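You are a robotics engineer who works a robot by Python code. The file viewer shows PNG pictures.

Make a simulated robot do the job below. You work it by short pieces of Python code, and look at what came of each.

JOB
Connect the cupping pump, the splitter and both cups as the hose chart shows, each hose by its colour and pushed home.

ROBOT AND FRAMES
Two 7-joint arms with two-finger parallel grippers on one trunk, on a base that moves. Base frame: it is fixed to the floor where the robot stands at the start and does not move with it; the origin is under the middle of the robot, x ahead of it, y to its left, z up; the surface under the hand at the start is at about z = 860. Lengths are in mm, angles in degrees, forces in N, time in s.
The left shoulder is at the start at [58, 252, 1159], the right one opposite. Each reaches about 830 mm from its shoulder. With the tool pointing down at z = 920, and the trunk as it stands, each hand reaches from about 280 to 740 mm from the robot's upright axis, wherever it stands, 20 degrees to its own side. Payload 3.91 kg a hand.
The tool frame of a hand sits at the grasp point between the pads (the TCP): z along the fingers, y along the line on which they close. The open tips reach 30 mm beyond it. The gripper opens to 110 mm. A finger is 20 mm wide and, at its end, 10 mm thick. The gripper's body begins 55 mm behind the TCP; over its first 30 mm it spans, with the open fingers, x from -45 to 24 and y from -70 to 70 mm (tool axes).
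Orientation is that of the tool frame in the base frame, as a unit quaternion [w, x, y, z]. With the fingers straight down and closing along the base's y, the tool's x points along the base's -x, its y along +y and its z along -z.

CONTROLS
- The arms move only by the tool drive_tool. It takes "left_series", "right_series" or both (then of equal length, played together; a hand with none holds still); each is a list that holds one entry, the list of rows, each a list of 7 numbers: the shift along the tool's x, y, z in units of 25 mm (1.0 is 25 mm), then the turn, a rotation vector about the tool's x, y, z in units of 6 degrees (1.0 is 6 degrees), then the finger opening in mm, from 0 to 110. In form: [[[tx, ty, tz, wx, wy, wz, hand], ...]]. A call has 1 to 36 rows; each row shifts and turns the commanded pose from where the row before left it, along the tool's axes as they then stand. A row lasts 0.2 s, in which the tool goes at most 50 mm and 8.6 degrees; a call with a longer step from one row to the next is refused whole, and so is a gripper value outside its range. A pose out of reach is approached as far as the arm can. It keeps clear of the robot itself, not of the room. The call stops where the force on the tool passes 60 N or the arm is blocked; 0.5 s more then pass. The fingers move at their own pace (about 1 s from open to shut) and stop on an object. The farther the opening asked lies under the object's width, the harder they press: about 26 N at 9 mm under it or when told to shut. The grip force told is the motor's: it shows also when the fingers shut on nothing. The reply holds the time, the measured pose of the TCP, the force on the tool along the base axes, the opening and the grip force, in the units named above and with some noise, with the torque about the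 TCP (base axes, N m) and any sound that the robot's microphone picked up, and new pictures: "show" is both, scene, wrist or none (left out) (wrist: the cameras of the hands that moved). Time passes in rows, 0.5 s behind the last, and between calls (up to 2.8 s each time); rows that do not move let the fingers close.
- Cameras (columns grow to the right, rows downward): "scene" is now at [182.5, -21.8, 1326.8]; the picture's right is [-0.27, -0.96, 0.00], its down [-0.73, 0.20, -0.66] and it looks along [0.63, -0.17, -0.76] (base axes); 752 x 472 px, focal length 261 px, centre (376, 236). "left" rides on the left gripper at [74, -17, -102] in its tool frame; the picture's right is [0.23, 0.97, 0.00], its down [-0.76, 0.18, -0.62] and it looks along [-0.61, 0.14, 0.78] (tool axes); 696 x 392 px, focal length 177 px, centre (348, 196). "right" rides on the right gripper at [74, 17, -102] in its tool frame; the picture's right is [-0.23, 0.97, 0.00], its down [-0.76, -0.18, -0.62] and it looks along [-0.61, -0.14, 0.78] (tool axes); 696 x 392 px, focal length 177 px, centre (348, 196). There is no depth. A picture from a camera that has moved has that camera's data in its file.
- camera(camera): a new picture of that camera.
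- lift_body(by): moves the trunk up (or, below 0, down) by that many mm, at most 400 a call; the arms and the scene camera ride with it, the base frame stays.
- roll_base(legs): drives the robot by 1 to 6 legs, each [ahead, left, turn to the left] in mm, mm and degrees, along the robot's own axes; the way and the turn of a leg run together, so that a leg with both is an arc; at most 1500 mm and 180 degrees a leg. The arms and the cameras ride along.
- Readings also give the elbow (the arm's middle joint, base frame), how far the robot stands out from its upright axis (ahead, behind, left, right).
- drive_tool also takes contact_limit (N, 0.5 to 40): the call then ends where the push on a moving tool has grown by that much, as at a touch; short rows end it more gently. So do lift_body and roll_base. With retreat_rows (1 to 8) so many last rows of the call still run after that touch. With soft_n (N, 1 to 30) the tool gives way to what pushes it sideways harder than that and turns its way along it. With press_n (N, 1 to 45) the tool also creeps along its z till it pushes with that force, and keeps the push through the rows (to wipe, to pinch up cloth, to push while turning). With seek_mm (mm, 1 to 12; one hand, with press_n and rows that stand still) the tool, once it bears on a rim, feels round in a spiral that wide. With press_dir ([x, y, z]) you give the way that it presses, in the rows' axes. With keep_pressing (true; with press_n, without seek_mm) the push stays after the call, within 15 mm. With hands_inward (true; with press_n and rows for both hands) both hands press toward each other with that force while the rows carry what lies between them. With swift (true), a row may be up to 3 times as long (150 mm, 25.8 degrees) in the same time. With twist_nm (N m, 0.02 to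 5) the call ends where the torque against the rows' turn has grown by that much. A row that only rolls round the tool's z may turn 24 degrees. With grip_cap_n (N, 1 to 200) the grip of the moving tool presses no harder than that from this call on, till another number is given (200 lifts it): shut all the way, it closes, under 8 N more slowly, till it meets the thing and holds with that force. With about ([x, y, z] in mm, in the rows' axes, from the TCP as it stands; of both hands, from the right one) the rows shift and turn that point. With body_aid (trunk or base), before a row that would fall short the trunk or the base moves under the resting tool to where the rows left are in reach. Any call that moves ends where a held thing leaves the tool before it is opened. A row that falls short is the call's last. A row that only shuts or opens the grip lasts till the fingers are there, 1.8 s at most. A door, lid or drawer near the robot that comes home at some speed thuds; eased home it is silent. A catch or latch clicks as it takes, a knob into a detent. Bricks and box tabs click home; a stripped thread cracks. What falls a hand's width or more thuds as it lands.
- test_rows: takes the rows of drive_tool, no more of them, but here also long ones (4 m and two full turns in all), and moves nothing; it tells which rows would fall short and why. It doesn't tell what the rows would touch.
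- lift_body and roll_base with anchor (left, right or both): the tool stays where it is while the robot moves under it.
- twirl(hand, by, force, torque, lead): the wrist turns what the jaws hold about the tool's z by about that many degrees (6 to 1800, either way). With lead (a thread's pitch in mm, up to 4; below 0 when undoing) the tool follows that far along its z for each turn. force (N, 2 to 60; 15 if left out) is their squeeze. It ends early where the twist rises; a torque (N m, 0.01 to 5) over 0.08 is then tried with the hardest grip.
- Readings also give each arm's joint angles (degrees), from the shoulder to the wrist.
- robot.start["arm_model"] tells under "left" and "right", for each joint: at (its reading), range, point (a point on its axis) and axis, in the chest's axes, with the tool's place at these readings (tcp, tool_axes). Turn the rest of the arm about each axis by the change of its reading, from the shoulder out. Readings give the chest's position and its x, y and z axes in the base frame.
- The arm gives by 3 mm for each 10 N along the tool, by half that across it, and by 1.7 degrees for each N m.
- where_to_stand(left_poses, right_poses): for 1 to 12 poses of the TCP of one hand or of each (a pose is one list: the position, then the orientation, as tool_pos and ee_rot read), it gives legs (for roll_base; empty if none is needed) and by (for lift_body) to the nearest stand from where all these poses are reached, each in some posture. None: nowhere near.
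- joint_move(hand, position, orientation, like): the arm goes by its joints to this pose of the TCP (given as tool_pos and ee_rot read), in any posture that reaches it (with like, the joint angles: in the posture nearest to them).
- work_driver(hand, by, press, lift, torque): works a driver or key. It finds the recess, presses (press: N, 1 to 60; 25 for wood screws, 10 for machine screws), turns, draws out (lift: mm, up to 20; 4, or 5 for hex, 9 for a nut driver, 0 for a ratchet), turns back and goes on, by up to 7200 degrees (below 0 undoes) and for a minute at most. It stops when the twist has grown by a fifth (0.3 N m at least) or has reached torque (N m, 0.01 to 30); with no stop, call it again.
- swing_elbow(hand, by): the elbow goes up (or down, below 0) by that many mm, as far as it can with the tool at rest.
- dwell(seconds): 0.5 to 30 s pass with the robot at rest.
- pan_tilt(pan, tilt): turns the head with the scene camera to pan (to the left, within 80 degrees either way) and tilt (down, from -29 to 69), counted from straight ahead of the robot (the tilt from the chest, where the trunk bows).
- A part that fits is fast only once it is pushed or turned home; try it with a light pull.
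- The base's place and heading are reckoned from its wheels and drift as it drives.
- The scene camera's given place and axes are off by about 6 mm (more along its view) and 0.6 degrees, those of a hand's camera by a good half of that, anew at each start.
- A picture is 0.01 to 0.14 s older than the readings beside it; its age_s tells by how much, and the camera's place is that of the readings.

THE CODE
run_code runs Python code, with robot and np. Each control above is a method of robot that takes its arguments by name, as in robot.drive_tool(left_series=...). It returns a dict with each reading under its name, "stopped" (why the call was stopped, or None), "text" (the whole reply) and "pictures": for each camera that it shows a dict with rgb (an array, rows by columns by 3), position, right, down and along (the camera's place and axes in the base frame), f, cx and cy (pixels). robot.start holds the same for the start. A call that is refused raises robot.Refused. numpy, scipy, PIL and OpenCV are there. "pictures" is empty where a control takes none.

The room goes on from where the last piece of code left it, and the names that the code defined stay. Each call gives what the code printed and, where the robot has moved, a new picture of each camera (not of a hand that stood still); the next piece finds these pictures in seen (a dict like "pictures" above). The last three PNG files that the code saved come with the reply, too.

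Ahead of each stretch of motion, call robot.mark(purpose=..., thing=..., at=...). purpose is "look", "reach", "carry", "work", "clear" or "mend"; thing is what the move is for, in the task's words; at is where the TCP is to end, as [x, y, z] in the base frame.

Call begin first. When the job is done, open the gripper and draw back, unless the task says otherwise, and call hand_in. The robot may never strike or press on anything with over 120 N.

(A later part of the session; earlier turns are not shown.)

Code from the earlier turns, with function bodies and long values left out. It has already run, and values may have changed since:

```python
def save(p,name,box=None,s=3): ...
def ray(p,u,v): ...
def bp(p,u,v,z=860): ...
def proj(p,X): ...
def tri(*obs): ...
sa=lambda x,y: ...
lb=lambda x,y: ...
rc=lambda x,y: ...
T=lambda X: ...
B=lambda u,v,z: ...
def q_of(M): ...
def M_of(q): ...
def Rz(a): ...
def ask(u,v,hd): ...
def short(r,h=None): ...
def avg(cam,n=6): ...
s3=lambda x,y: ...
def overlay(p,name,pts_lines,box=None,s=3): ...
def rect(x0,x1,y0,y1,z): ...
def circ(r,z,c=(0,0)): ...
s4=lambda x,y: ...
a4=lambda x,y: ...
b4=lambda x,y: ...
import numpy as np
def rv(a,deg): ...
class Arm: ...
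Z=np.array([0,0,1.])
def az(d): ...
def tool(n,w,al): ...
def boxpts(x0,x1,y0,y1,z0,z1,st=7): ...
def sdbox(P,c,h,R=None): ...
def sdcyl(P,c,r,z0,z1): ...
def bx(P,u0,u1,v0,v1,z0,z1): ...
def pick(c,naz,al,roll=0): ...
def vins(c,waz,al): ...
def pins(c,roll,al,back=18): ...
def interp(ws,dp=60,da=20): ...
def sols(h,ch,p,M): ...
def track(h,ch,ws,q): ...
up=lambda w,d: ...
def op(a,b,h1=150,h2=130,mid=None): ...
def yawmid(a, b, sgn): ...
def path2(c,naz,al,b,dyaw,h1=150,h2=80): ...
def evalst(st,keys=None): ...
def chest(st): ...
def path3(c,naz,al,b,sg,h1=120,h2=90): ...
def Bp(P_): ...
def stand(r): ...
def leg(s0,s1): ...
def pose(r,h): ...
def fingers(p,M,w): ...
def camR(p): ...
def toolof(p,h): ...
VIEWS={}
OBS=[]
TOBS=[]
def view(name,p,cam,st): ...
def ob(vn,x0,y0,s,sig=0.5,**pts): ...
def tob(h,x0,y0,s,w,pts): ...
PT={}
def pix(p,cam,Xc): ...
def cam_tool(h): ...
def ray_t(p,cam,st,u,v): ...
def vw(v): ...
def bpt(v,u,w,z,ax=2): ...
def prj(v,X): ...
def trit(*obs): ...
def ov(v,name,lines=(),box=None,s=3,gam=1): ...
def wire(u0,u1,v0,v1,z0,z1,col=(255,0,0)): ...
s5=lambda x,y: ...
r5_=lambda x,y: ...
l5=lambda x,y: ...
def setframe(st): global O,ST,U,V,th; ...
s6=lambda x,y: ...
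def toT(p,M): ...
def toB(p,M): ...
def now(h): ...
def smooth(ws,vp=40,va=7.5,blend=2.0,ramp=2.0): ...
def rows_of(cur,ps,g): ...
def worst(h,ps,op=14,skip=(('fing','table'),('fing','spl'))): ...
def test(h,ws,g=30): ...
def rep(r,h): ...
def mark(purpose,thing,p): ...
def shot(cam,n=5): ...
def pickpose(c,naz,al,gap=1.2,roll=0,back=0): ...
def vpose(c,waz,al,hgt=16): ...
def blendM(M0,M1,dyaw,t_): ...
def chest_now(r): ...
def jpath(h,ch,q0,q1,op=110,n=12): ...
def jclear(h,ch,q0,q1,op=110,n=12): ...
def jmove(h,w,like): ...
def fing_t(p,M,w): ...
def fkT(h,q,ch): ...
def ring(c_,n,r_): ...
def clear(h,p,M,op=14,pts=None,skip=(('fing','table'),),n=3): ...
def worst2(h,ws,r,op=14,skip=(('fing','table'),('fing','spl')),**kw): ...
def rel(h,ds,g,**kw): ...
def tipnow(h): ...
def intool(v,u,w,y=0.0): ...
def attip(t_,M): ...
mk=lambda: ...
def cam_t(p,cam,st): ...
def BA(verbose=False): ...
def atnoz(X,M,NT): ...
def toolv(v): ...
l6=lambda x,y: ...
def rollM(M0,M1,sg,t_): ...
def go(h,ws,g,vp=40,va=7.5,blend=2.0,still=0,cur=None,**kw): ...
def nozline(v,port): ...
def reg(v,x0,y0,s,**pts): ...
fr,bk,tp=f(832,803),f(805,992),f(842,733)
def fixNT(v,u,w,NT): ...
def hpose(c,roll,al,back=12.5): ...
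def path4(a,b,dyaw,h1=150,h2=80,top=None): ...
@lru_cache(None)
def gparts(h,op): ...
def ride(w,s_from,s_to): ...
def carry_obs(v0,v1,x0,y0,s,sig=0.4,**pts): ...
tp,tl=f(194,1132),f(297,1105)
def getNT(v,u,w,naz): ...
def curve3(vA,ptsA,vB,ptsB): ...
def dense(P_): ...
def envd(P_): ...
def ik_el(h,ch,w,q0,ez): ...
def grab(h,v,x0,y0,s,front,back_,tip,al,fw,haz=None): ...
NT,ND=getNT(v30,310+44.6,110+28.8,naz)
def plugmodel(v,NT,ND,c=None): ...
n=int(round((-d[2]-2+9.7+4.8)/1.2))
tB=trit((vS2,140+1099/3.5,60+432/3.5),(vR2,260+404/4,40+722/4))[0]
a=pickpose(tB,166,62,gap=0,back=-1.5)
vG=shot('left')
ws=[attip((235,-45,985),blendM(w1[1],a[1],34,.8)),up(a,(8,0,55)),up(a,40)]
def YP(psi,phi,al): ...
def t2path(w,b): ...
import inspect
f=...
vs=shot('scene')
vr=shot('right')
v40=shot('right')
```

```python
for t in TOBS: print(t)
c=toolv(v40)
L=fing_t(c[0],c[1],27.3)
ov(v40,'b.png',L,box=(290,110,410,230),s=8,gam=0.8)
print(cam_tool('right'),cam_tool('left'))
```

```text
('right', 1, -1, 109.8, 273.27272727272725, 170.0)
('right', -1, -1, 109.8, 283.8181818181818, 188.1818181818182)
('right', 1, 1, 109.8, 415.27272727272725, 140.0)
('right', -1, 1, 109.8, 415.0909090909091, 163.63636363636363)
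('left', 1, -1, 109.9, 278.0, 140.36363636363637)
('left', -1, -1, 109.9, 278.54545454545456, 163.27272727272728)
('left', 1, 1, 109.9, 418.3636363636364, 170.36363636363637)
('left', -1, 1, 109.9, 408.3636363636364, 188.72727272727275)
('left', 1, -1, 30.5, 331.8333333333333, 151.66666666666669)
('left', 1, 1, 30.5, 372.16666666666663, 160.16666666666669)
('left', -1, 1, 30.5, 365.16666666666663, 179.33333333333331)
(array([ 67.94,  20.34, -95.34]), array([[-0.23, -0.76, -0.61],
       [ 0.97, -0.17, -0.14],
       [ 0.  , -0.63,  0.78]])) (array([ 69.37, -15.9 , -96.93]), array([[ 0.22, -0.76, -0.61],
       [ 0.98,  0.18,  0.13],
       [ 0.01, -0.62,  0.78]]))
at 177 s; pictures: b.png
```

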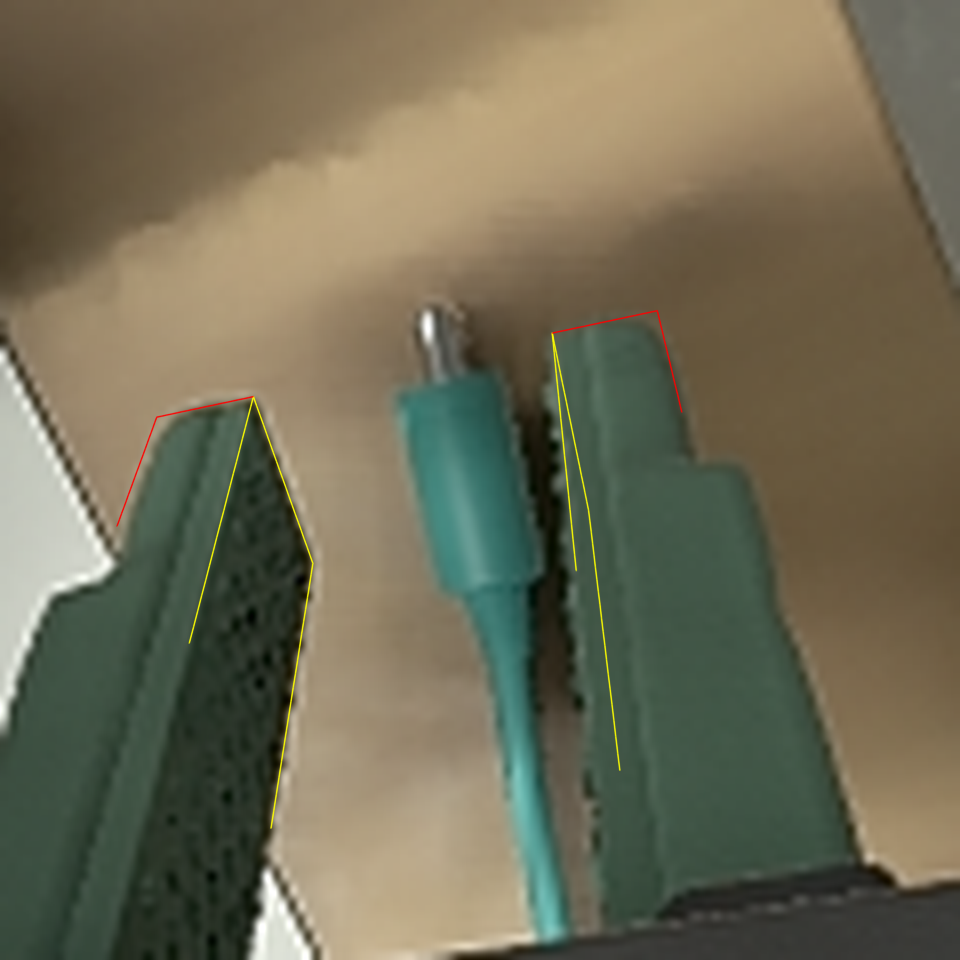

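```python
tob('right',290,110,8,27.3,{(1,-1):(255,399),(-1,-1):(313,563),(1,1):(552,335)})
BA()
f=lambda xy:bpt(v40,290+xy[0]/8,110+xy[1]/8,867)
fr,bk,tp=f((451,387)),f((492,582)),f((437,305))
print(fr,bk,tp,np.linalg.norm(fr-bk),np.linalg.norm(tp-fr),np.degrees(np.arctan2(*(tp-bk)[[1,0]])),cam_t(*vw(v40))[0])
n=(tp-bk)/np.linalg.norm(tp-bk)
ov(v40,'b.png',[(ring(fr,n,7),(0,255,0)),(ring(bk,n,7),(0,255,0)),(tp,(255,255,0))],box=(290,110,410,230),s=8,gam=0.8)
print({k:PT[k] for k in('small','large','SUC','AIR')},toolv(v40))
```

```text
Traceback (most recent call last):
  File "code82", line 2, in <module>
    BA()
    ~~^^
  File "code37", line 37, in BA
    s=least_squares(res,np.concatenate(arrs),loss='soft_l1',f_scale=2,x_scale='jac',max_nfev=25);D=res(s.x,True);setframe(ST)
  File "code37", line 31, in res
    o,Rc=ct[h];e=pix(L,h,(np.array([10*sx,sy*(w/2+FING[0]),FING[1]])-o)@Rc)-[u,v];out.append(e/0.5)
                 ~~~^^^^^^^^^^^^^^^^^^^^^^^^^^^^^^^^^^^^^^^^^^^^^^^^^^^^^^^
  File "code21", line 34, in pix
    return np.array([p['cx'],p['cy']])+p['f']*(1+k[6])*xy*(1+k[7]*r2)
                     ~^^^^^^
TypeError: list indices must be integers or slices, not str
at 177 s; pictures: none, as the robot has not moved
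```

```python
L=VIEWS[vG][0]
BA()
f=lambda xy:bpt(v40,290+xy[0]/8,110+xy[1]/8,867)
fr,bk,tp=f((451,387)),f((492,582)),f((437,305))
print(fr,bk,tp,np.linalg.norm(fr-bk),np.linalg.norm(tp-fr),np.degrees(np.arctan2(*(tp-bk)[[1,0]])),cam_t(*vw(v40))[0])
n_=(tp-bk)/np.linalg.norm(tp-bk)
ov(v40,'b.png',[(ring(fr,n_,7),(0,255,0)),(ring(bk,n_,7),(0,255,0)),(tp,(255,255,0))],box=(290,110,410,230),s=8,gam=0.8)
print({k:PT[k] for k in('small','large','SUC','AIR')},toolv(v40))
```

```text
cost 96.7 n 293 FING [ 1.17 30.27] TZ [860.17] {'scene': [-1.96, -4.74, -6.68, 0.42, 0.41, 0.16], 'left': [0.1, 0.57, 6.7, -0.06, -0.52, 0.1], 'right': [4.58, -0.15, 8.13, -0.26, -0.17, -0.22]} {'L0': {'t00': [-0.8, 0.4]}, 'S4': {'s2': [0.1, -1.2], 's4': [-0.8, -0.7]}, 'R4': {'t10': [-0.8, 0.7]}}
[146.16 -60.39 867.  ] [170.53 -66.15 867.  ] [136.43 -57.68 867.  ] 25.038294928051116 10.09939684973833 166.06496926868354 [ 156.93  -42.38 1046.96]
{'small': array([ 425.49, -458.41,  923.38]), 'large': array([ 455.35, -562.59,  939.38]), 'SUC': array([ 323.78, -195.79,  894.34]), 'AIR': array([ 323.44, -292.09,  894.26])} (array([167.05, -65.39, 930.91]), array([[-0.86,  0.24, -0.45],
       [ 0.21,  0.97,  0.12],
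       [ 0.47,  0.  , -0.88]]))
at 177 s; pictures: b.png
```

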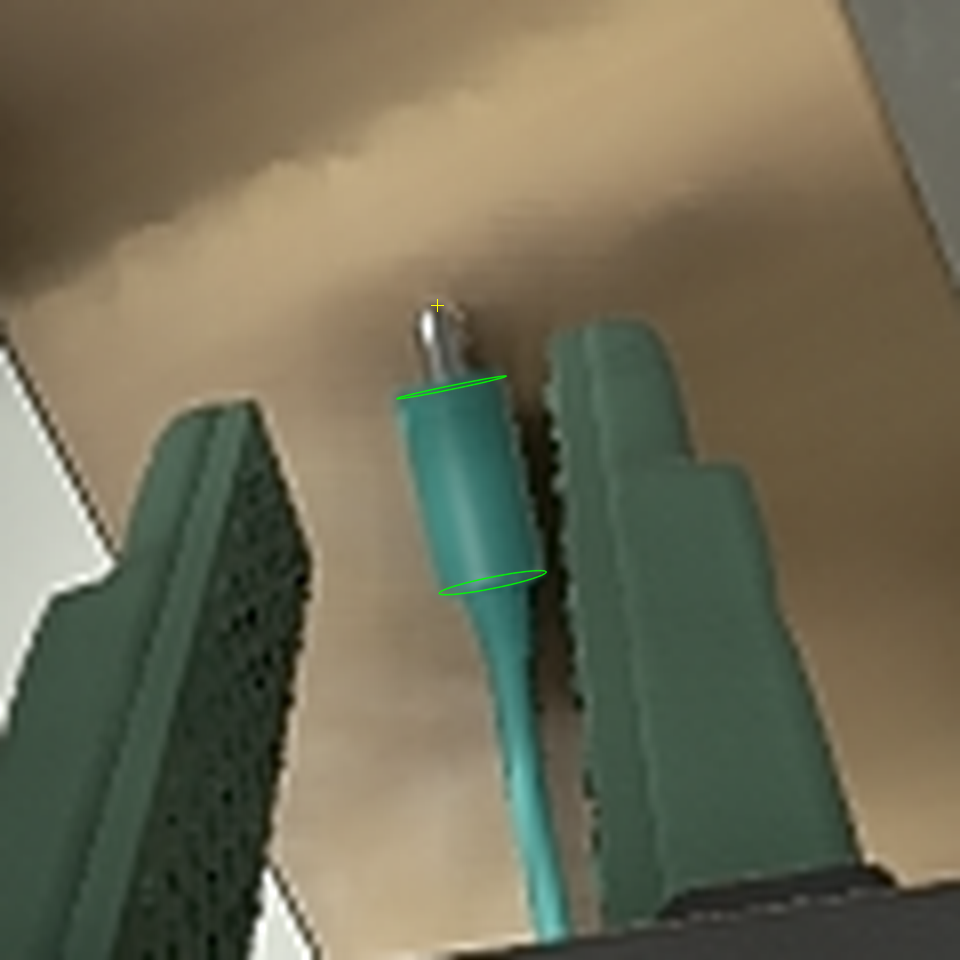

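```python
md=[(ring(fr,n_,7),(0,255,0)),(ring(bk,n_,7),(0,255,0)),(tp,(255,255,0))]
ov(vr,'a.png',md,box=(255,120,335,200),s=12,gam=0.8)
ov(vr,'b.png',[],box=(255,120,335,200),s=12,gam=0.8)
ov(vs,'c.png',md,box=(430,160,480,210),s=16,gam=0.8)
```

```text
at 177 s; pictures: a.png, b.png, c.png
```

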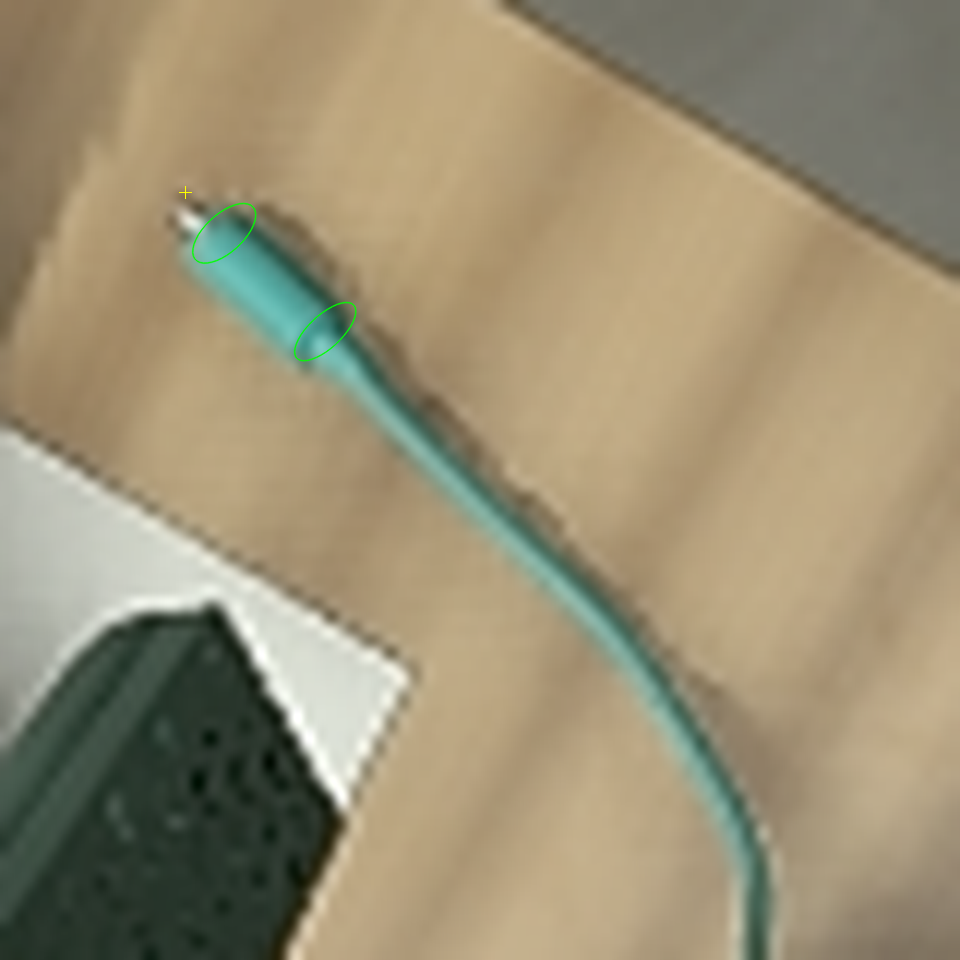

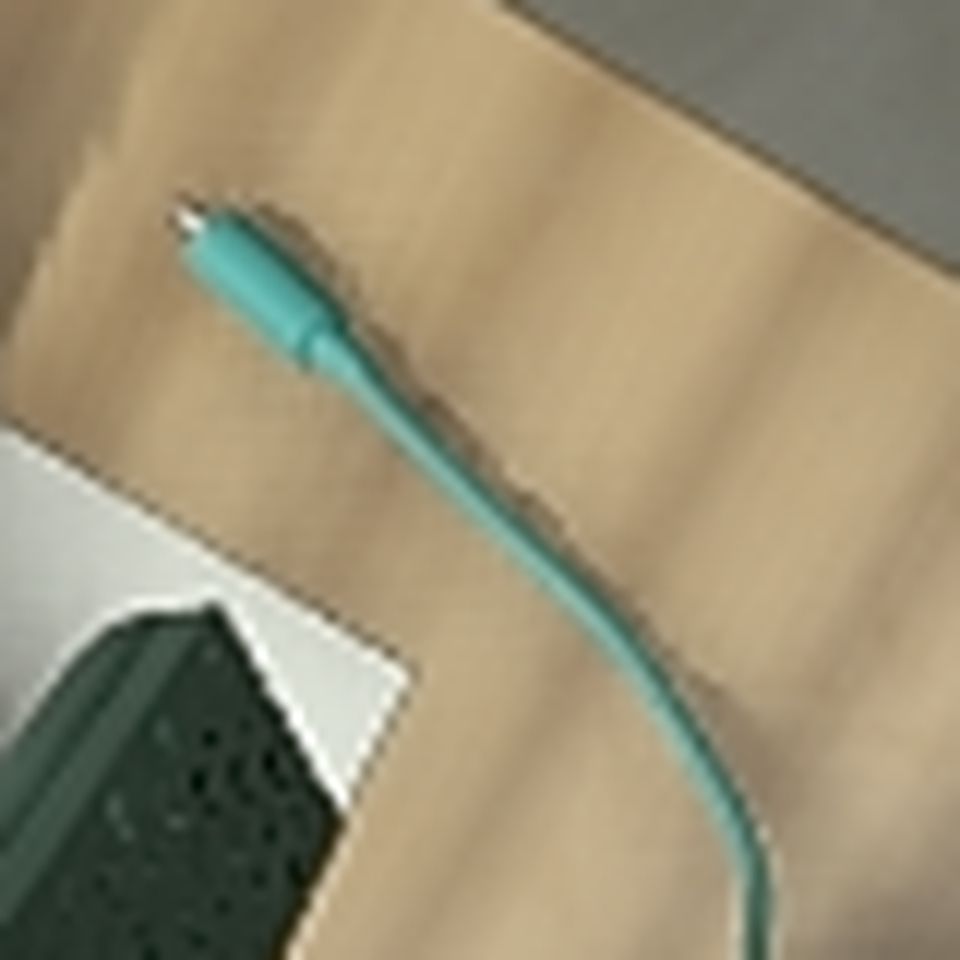

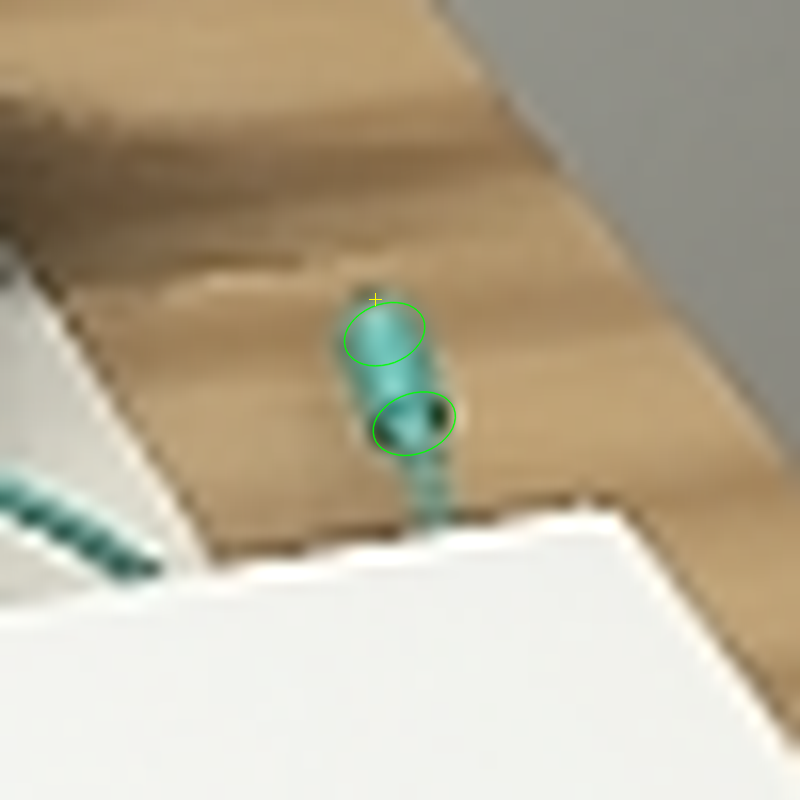

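```python
r,a,naz=grab('right',v40,290,110,8,(451,387),(492,585),(437,305),62,1.5)
v41=shot('right');ov(v41,'a.png',[],box=(290,110,410,230),s=8,gam=0.8);print(v41,tipnow('right'))
```

```text
[146.16 -60.39 867.  ] [170.88 -66.31 867.  ] [136.43 -57.68 867.  ] 165.94329943152604 len 25.417109472697575
t 178.6 right stop: None tip [155.6 -61.5 867.3] F [-0.1  0.3 -0.3] Mo [-0.06, 0.02, -0.02] w 27.3 gf 0.2 q [111.8, 39.7, -103.7, 65.6, 73.4, -54.3, -132.8] ["right joints allow a turn about the tool's z of: [360.0, -40.0]"]
t 180.5 right stop: stopped in row 7 (right hand): the force on the tool changed by as much as was asked; the commanded pose now lies on the row's line, as far along as the tool got tip [157.  -62.5 864.9] F [-0.4 -0.4  0.3] Mo [-0.02, 0.02, -0.01] w 27.3 gf 0.1 q [111.5, 39.5, -103.6, 65.5, 73.2, -54.1, -132.7] ["right joints allow a turn about the tool's z of: [360.0, -40.0]", "stopped in row 7 (right hand): the force on the tool changed by as much as was asked; the commanded pose now lies on the row's line, as far along as the tool got"]
[156.03 -61.23 863.61] expected z 864.694715627859
t 181.0 right stop: None tip [157.1 -62.6 865. ] F [-0.  -0.4  0.2] Mo [-0.02, 0.02, 0.03] w 12.3 gf 26.0 q [111.5, 39.5, -103.6, 65.5, 73.2, -54.1, -132.7] ["right joints allow a turn about the tool's z of: [360.0, -40.0]"]
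R_67 [156.06 -61.41 863.6 ]
at 181 s; pictures: scene, right, a.png
```

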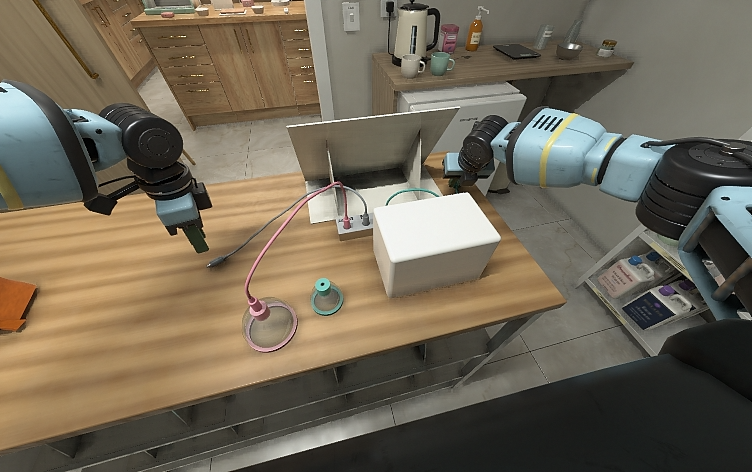

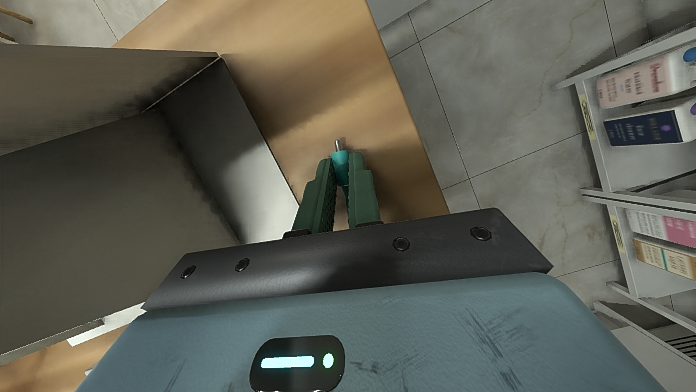

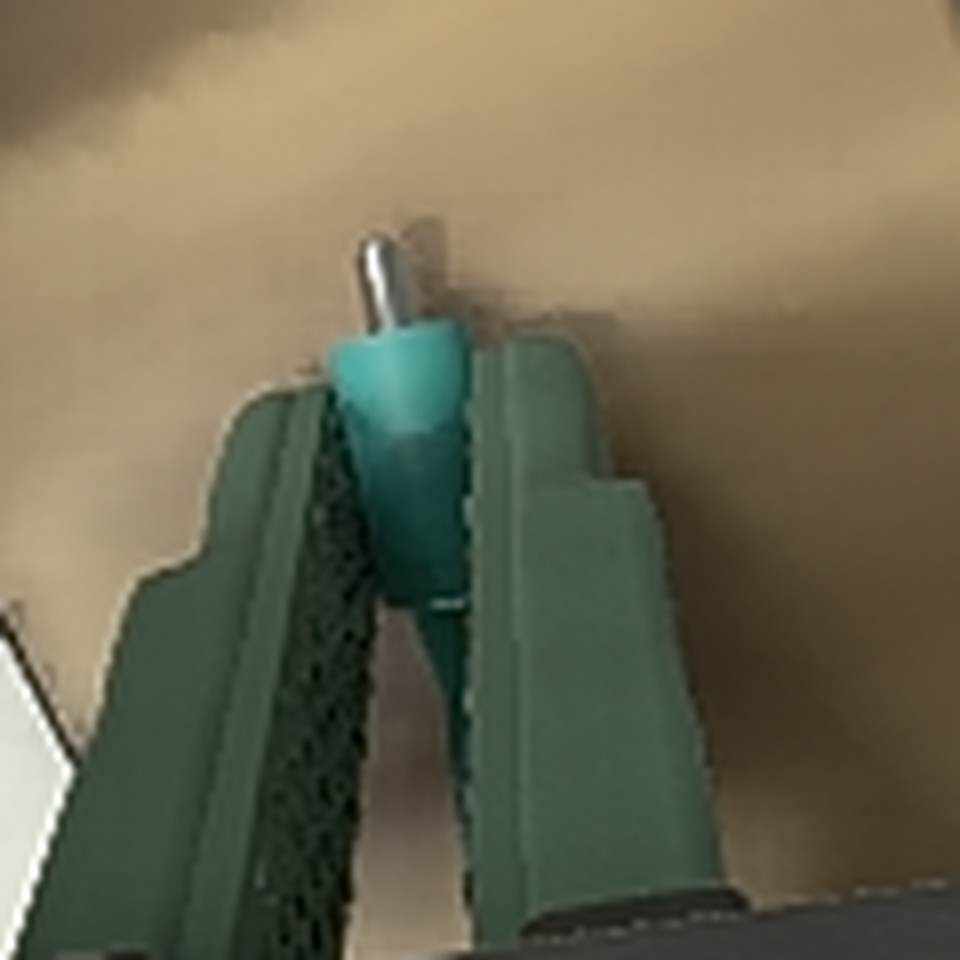

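```python
print('old',NT,ND)
NT,ND=getNT(v41,290+379/8,110+236/8,naz);print(NT,ND,np.degrees(np.arccos(ND[2])))
ov(v41,'a.png',plugmodel(v41,NT,ND),box=(290,110,410,230),s=8,gam=0.8)
MB=tool(-Z,az(0),62);print(MB@ND)
b=atnoz(PT['small']-9.5*Z,MB,NT)
ws=t2path(0,b)
print(worst2('right',ws,r))
test('right',ws,0)
for w in ws:
    o_,Rc_=cam_tool('right');oo=w[0]+w[1]@o_;d=(w[1]@Rc_).T@(PT['SUC']-oo)
    print((w[0]+30*w[1][:,2]).round(),oo.round(),(np.array([348,196])+177*d[:2]/d[2]).round(),d[2].round())
```

```text
old [20.54 -0.41 38.48] [0.88 0.   0.47]
[19.92  0.16 38.08] [0.88 0.   0.47] 62.03186025323141
[ 0.  0. -1.]
(31, [(38, 'fing', 'small', 30), (41, 'fing', 'pump', 9), (50, 'cam', 'chart', 0), (50, 'wrist', 'chart', 0), (53, 'body', 'pink', 30)], [121.0, 0.0, -111.0, 127.0, 33.0, -108.0, 127.0])
[202. -58. 950.] [ 206.  -38. 1092.] [296. 293.] 237.0
[ 295.  -95. 1025.] [ 288.  -59. 1164.] [333. 206.] 303.0
[ 395. -190. 1050.] [ 415. -107. 1166.] [298. 117.] 265.0
[ 432. -320. 1055.] [ 553. -279. 1121.] [225.  99.] 249.0
[ 436. -415. 1030.] [ 579. -423. 1041.] [181. 108.] 255.0
[ 426. -450.  990.] [ 569. -471.  989.] [173. 134.] 262.0
[ 423. -458.  970.] [ 566. -479.  969.] [171. 149.] 264.0
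at 181 s; pictures: scene, a.png
```

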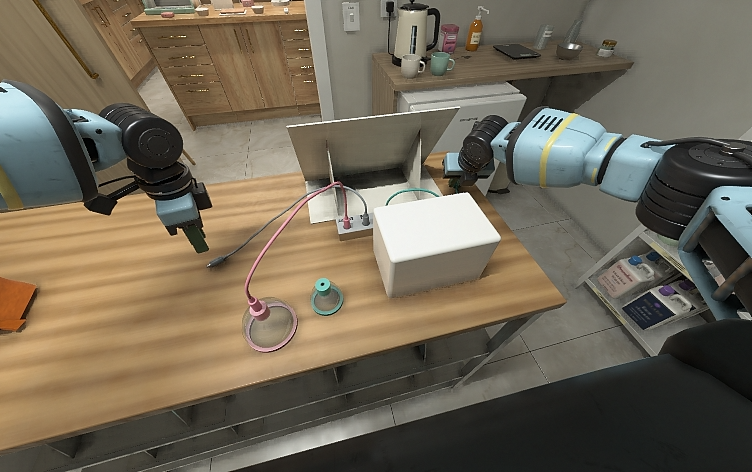

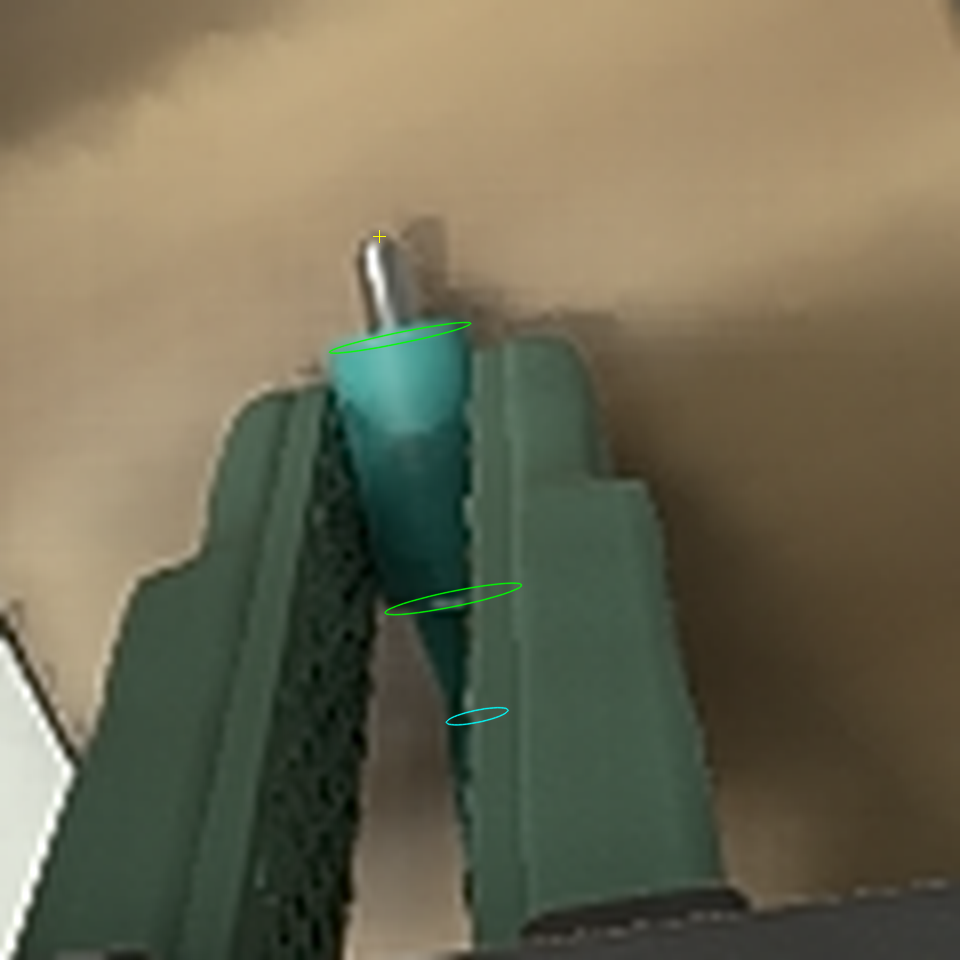

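```python
for o in OBS:
    if o[1] in('SUC','AIR'): print(o,cam_t(*VIEWS[o[0]])[0].round())
def pxof(h,w,X):
    o_,Rc_=cam_tool(h);oo=w[0]+w[1]@o_;d=(w[1]@Rc_).T@(np.array(X)-oo);return oo.round(),(np.array([348,196])+177*d[:2]/d[2]).round(),d[2].round()
for tp_ in[(205,-60,930),(225,-65,960),(245,-70,985)]:
    for psi,phi in[(155,5),(145,10),(135,10),(135,20),(150,25),(120,15)]:
        print(tp_,psi,phi,pxof('right',attip(tp_,YP(psi,phi,62)),PT['SUC']))
print(test('right',ws,0))
```

```text
('L_7', 'AIR', 302.7692307692308, 51.69230769230769, 0.3) [ 267. -442.  981.]
('L_7', 'SUC', 322.61538461538464, 102.0, 0.3) [ 267. -442.  981.]
('S3', 'AIR', 291.375, 188.0, 0.5) [-243. -947. 1348.]
('L0', 'SUC', 206.5, 172.0, 0.5) [ -76.   74. 1330.]
('L_9', 'AIR', 288.0, 113.25, 0.25) [ 262. -443.  935.]
('L_9', 'SUC', 313.125, 138.25, 0.25) [ 262. -443.  935.]
('L_10', 'AIR', 284.0, 132.75, 0.25) [ 261. -443.  919.]
('L_10', 'SUC', 310.75, 150.0, 0.25) [ 261. -443.  919.]
(205, -60, 930) 155 5 (array([ 201.,  -36., 1072.]), array([319., 301.]), np.float64(229.0))
(205, -60, 930) 145 10 (array([ 195.,  -28., 1070.]), array([344., 293.]), np.float64(241.0))
(205, -60, 930) 135 10 (array([ 201.,  -27., 1070.]), array([367., 293.]), np.float64(238.0))
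(205, -60, 930) 135 20 (array([ 184.,  -10., 1063.]), array([365., 271.]), np.float64(263.0))
(205, -60, 930) 150 25 (array([ 162.,  -12., 1059.]), array([334., 261.]), np.float64(276.0))
(205, -60, 930) 120 15 (array([ 204.,  -17., 1067.]), array([400., 277.]), np.float64(243.0))
(225, -65, 960) 155 5 (array([ 221.,  -41., 1102.]), array([318., 272.]), np.float64(253.0))
(225, -65, 960) 145 10 (array([ 215.,  -33., 1100.]), array([338., 266.]), np.float64(263.0))
(225, -65, 960) 135 10 (array([ 221.,  -32., 1100.]), array([357., 268.]), np.float64(261.0))
(225, -65, 960) 135 20 (array([ 204.,  -15., 1093.]), array([356., 248.]), np.float64(282.0))
(225, -65, 960) 150 25 (array([ 182.,  -17., 1089.]), array([329., 238.]), np.float64(290.0))
(225, -65, 960) 120 15 (array([ 224.,  -22., 1097.]), array([385., 254.]), np.float64(266.0))
(245, -70, 985) 155 5 (array([ 241.,  -46., 1127.]), array([317., 250.]), np.float64(272.0))
(245, -70, 985) 145 10 (array([ 235.,  -38., 1125.]), array([333., 246.]), np.float64(281.0))
(245, -70, 985) 135 10 (array([ 241.,  -37., 1125.]), array([349., 248.]), np.float64(280.0))
(245, -70, 985) 135 20 (array([ 224.,  -20., 1118.]), array([348., 230.]), np.float64(296.0))
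(245, -70, 985) 150 25 (array([ 202.,  -22., 1114.]), array([324., 219.]), np.float64(300.0))
(245, -70, 985) 120 15 (array([ 244.,  -27., 1122.]), array([372., 238.]), np.float64(285.0))
every row is in reach
at 181 s; pictures: scene
```

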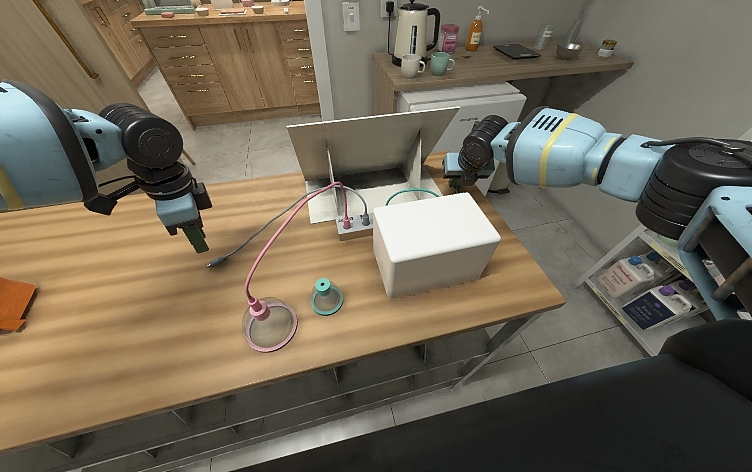

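```python
mark('carry',"teal hose's plug to the small cup",b[0])
r=go('right',[up(a,(3,0,12))]+ws[:4],0,vp=28,va=7,blend=2.5)
v42=shot('right');vs=shot('scene');ov(v42,'a.png',plugmodel(v42,NT,ND),box=(290,110,410,230),s=8,gam=0.8);ov(vs,'b.png',[],s=2)
```

```text
t 187.0 right stop: None tip [ 432.7 -319.6 1056.6] F [1.6 0.3 0.3] Mo [0.02, -0.01, -0.01] w 12.3 gf 26.3 q [134.4, 48.5, -93.2, 137.7, 76.9, -71.3, 64.6] ["right joints allow a turn about the tool's z of: [110.0, -240.0]"]
at 187 s; pictures: scene, right, a.png, b.png
```

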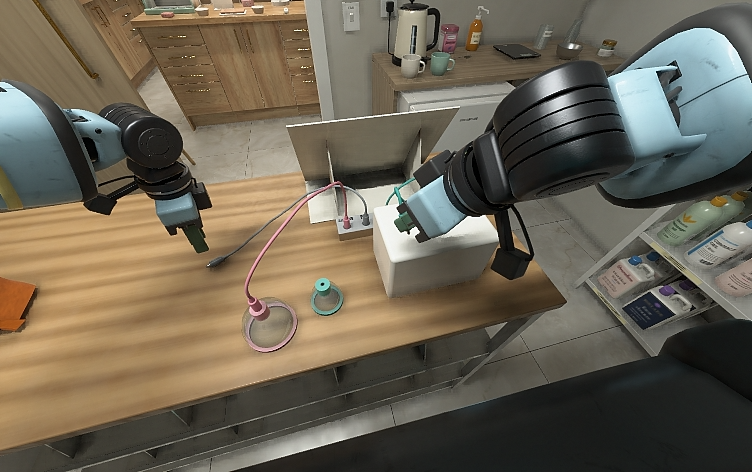

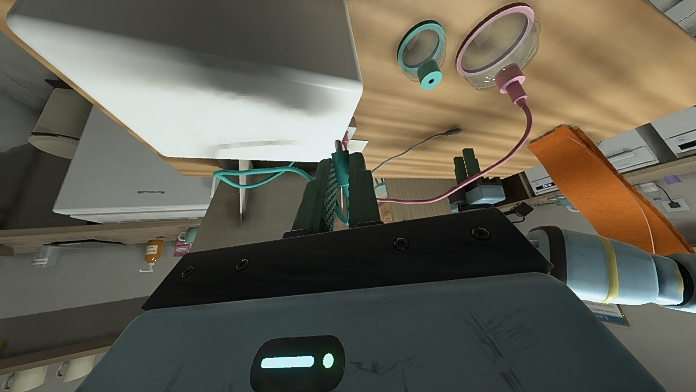

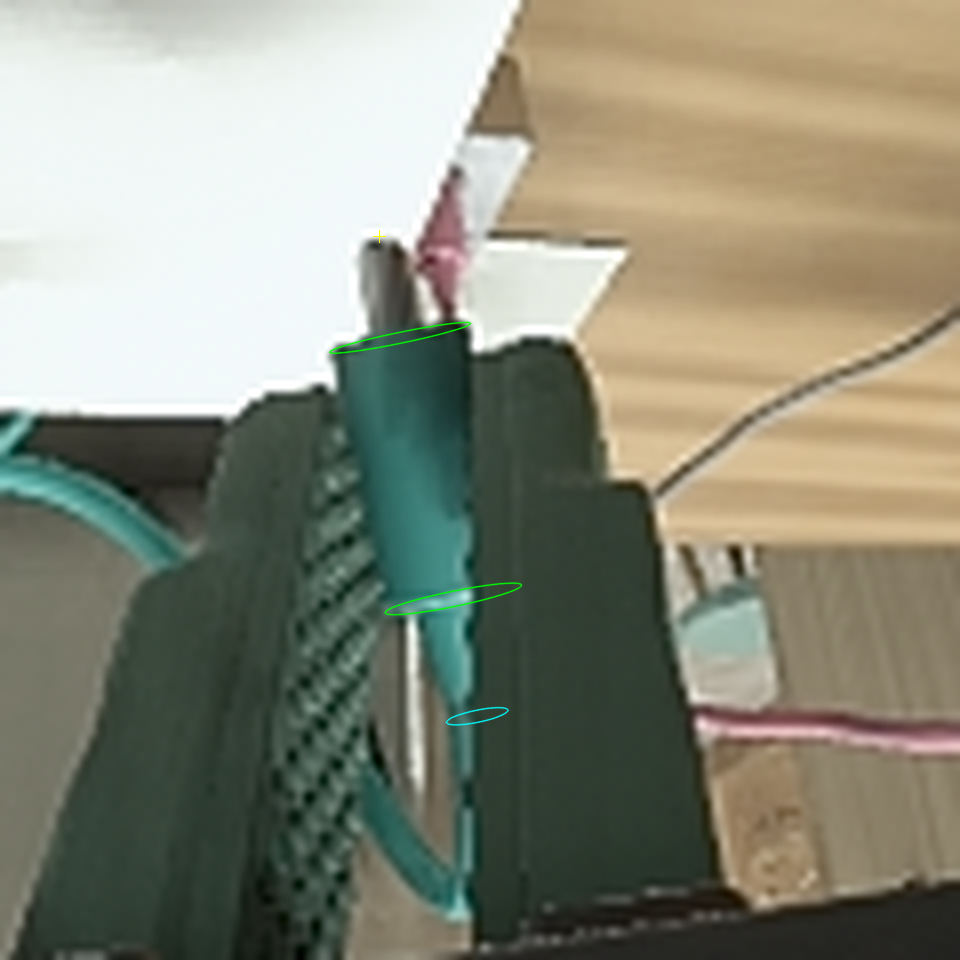

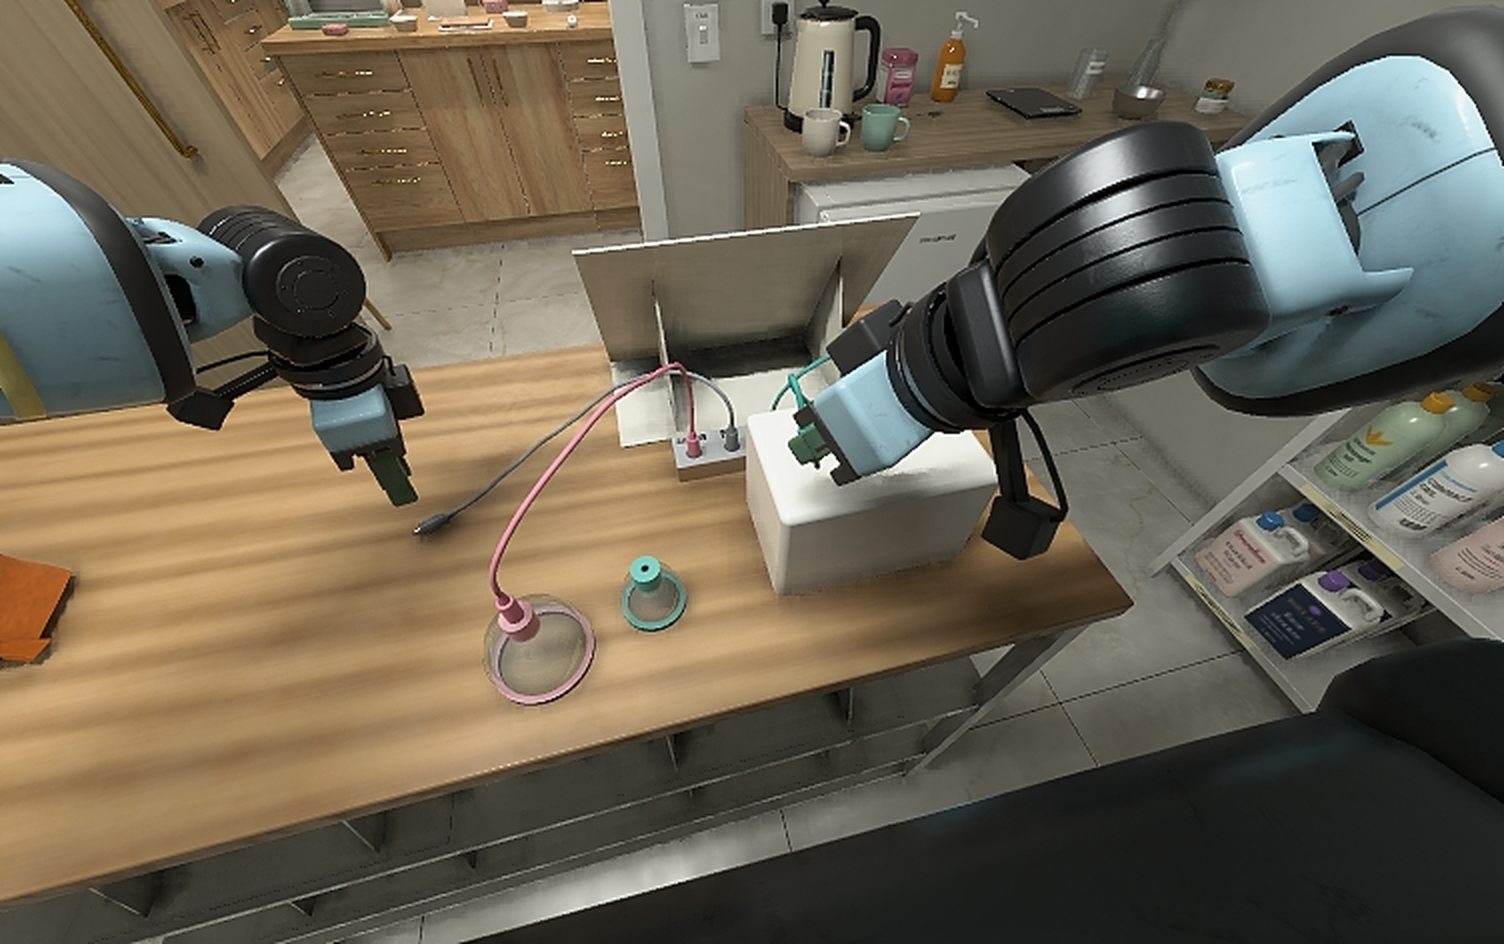

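```python
ov(v42,'a.png',[],box=(190,120,390,240),s=7,gam=0.8);ov(vs,'b.png',[],box=(350,150,450,250),s=9,gam=0.8)
ov(v42,'c.png',[(PT['small'],(255,0,0)),(PT['large'],(255,0,0))],box=(380,0,560,120),s=7)
print(cam_t(*vw(v42))[0],cam_t(*vw(vs))[0])
```

```text
[ 554.79 -277.38 1121.5 ] [ 677.75 -424.61 1332.97]
at 187 s; pictures: a.png, b.png, c.png
```

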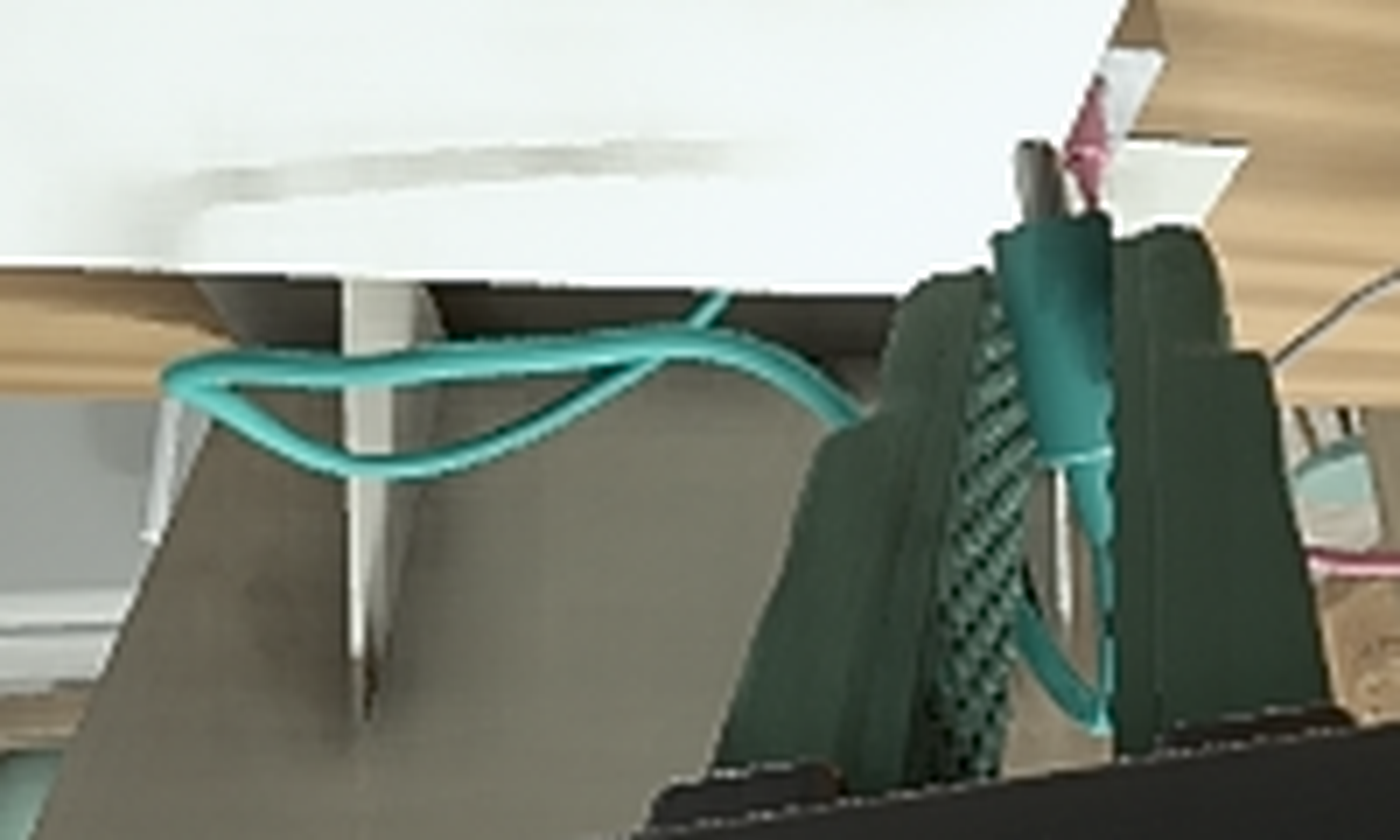

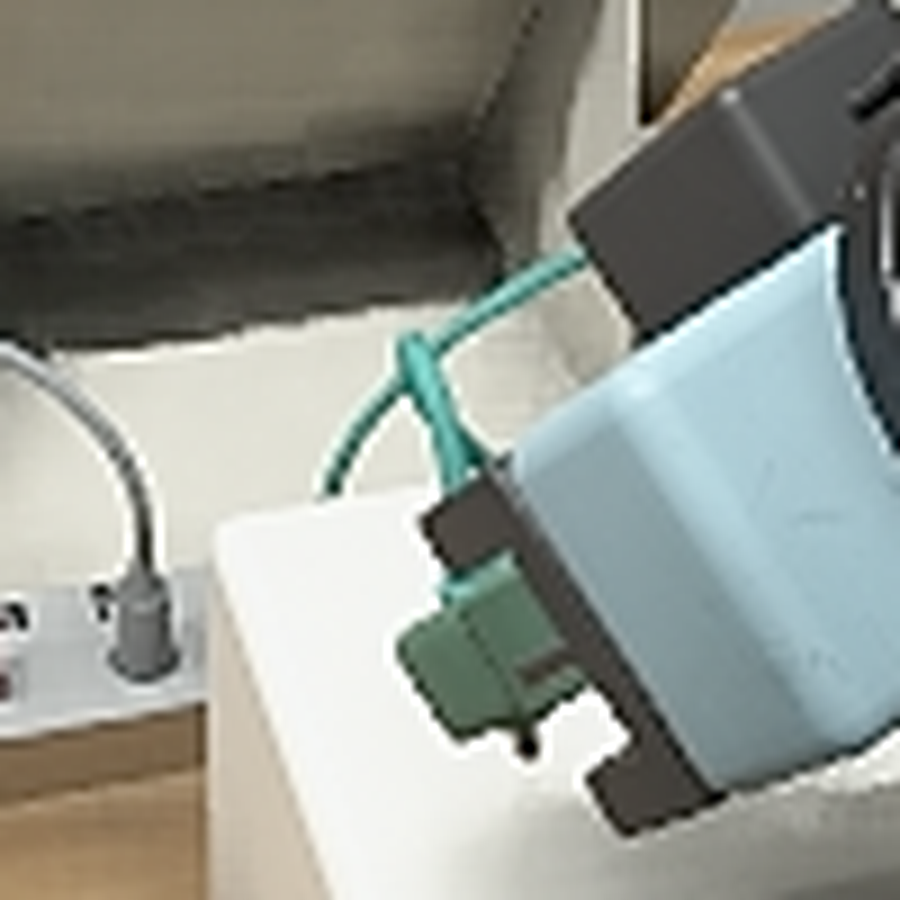

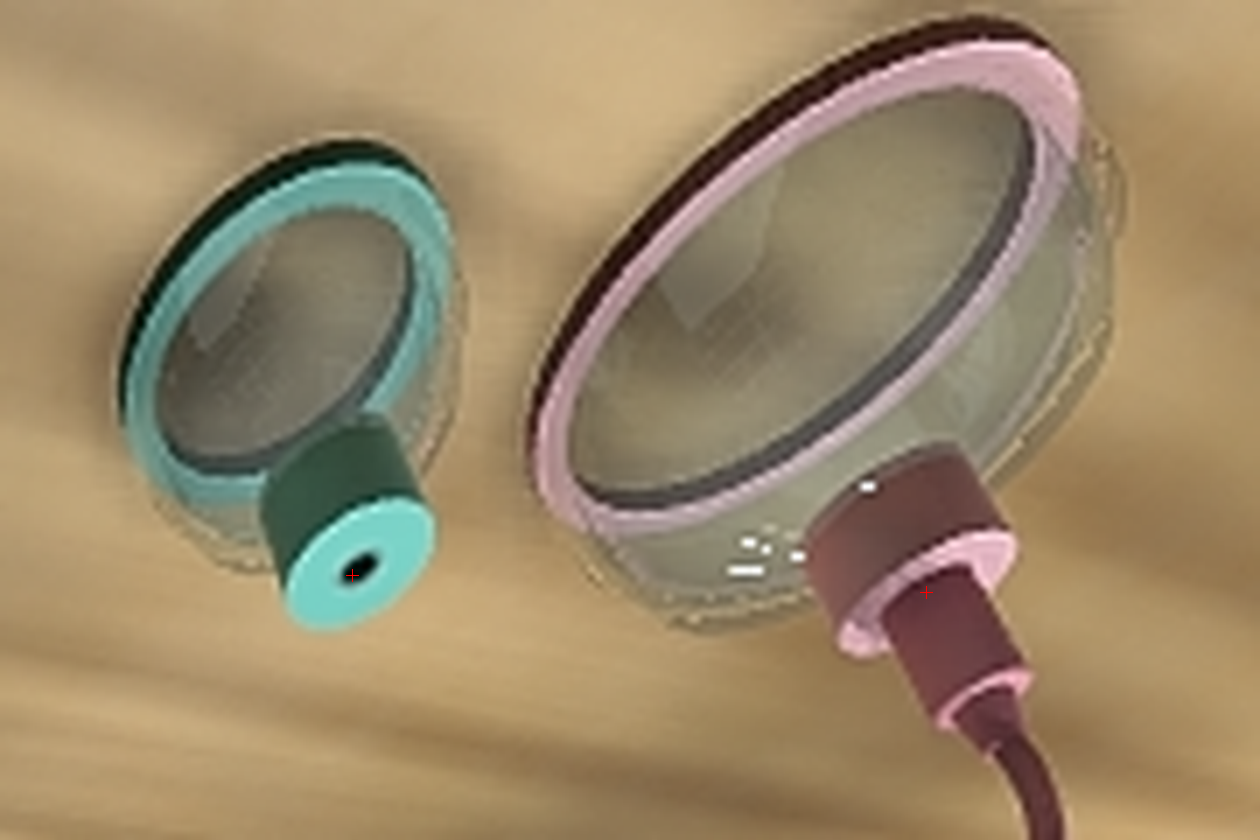

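```python
ob(v42,380,0,7,sig=0.3,small=(359,567))
r=go('right',ws[4:6]+[up(b,32)],0,vp=22,va=6,blend=2.5,still=2)
v43=shot('right');vs=shot('scene');ov(v43,'a.png',plugmodel(v43,NT,ND)+nozline(v43,PT['small'])+[(PT['small'],(255,0,0))],box=(270,70,400,200),s=8,gam=0.8);ov(vs,'b.png',[],s=2);ov(v43,'c.png',[],s=2)
```

```text
t 189.9 right stop: None tip [ 421.7 -458.8  965.2] F [ 0.1 -0.2 -0.2] Mo [-0.01, -0.01, 0.0] w 12.3 gf 26.5 q [126.7, -2.4, -115.2, 126.6, 37.2, -104.1, 132.0] ["right joints allow a turn about the tool's z of: [60.0, -50.0]"]
at 190 s; pictures: scene, right, a.png, b.png, c.png
```

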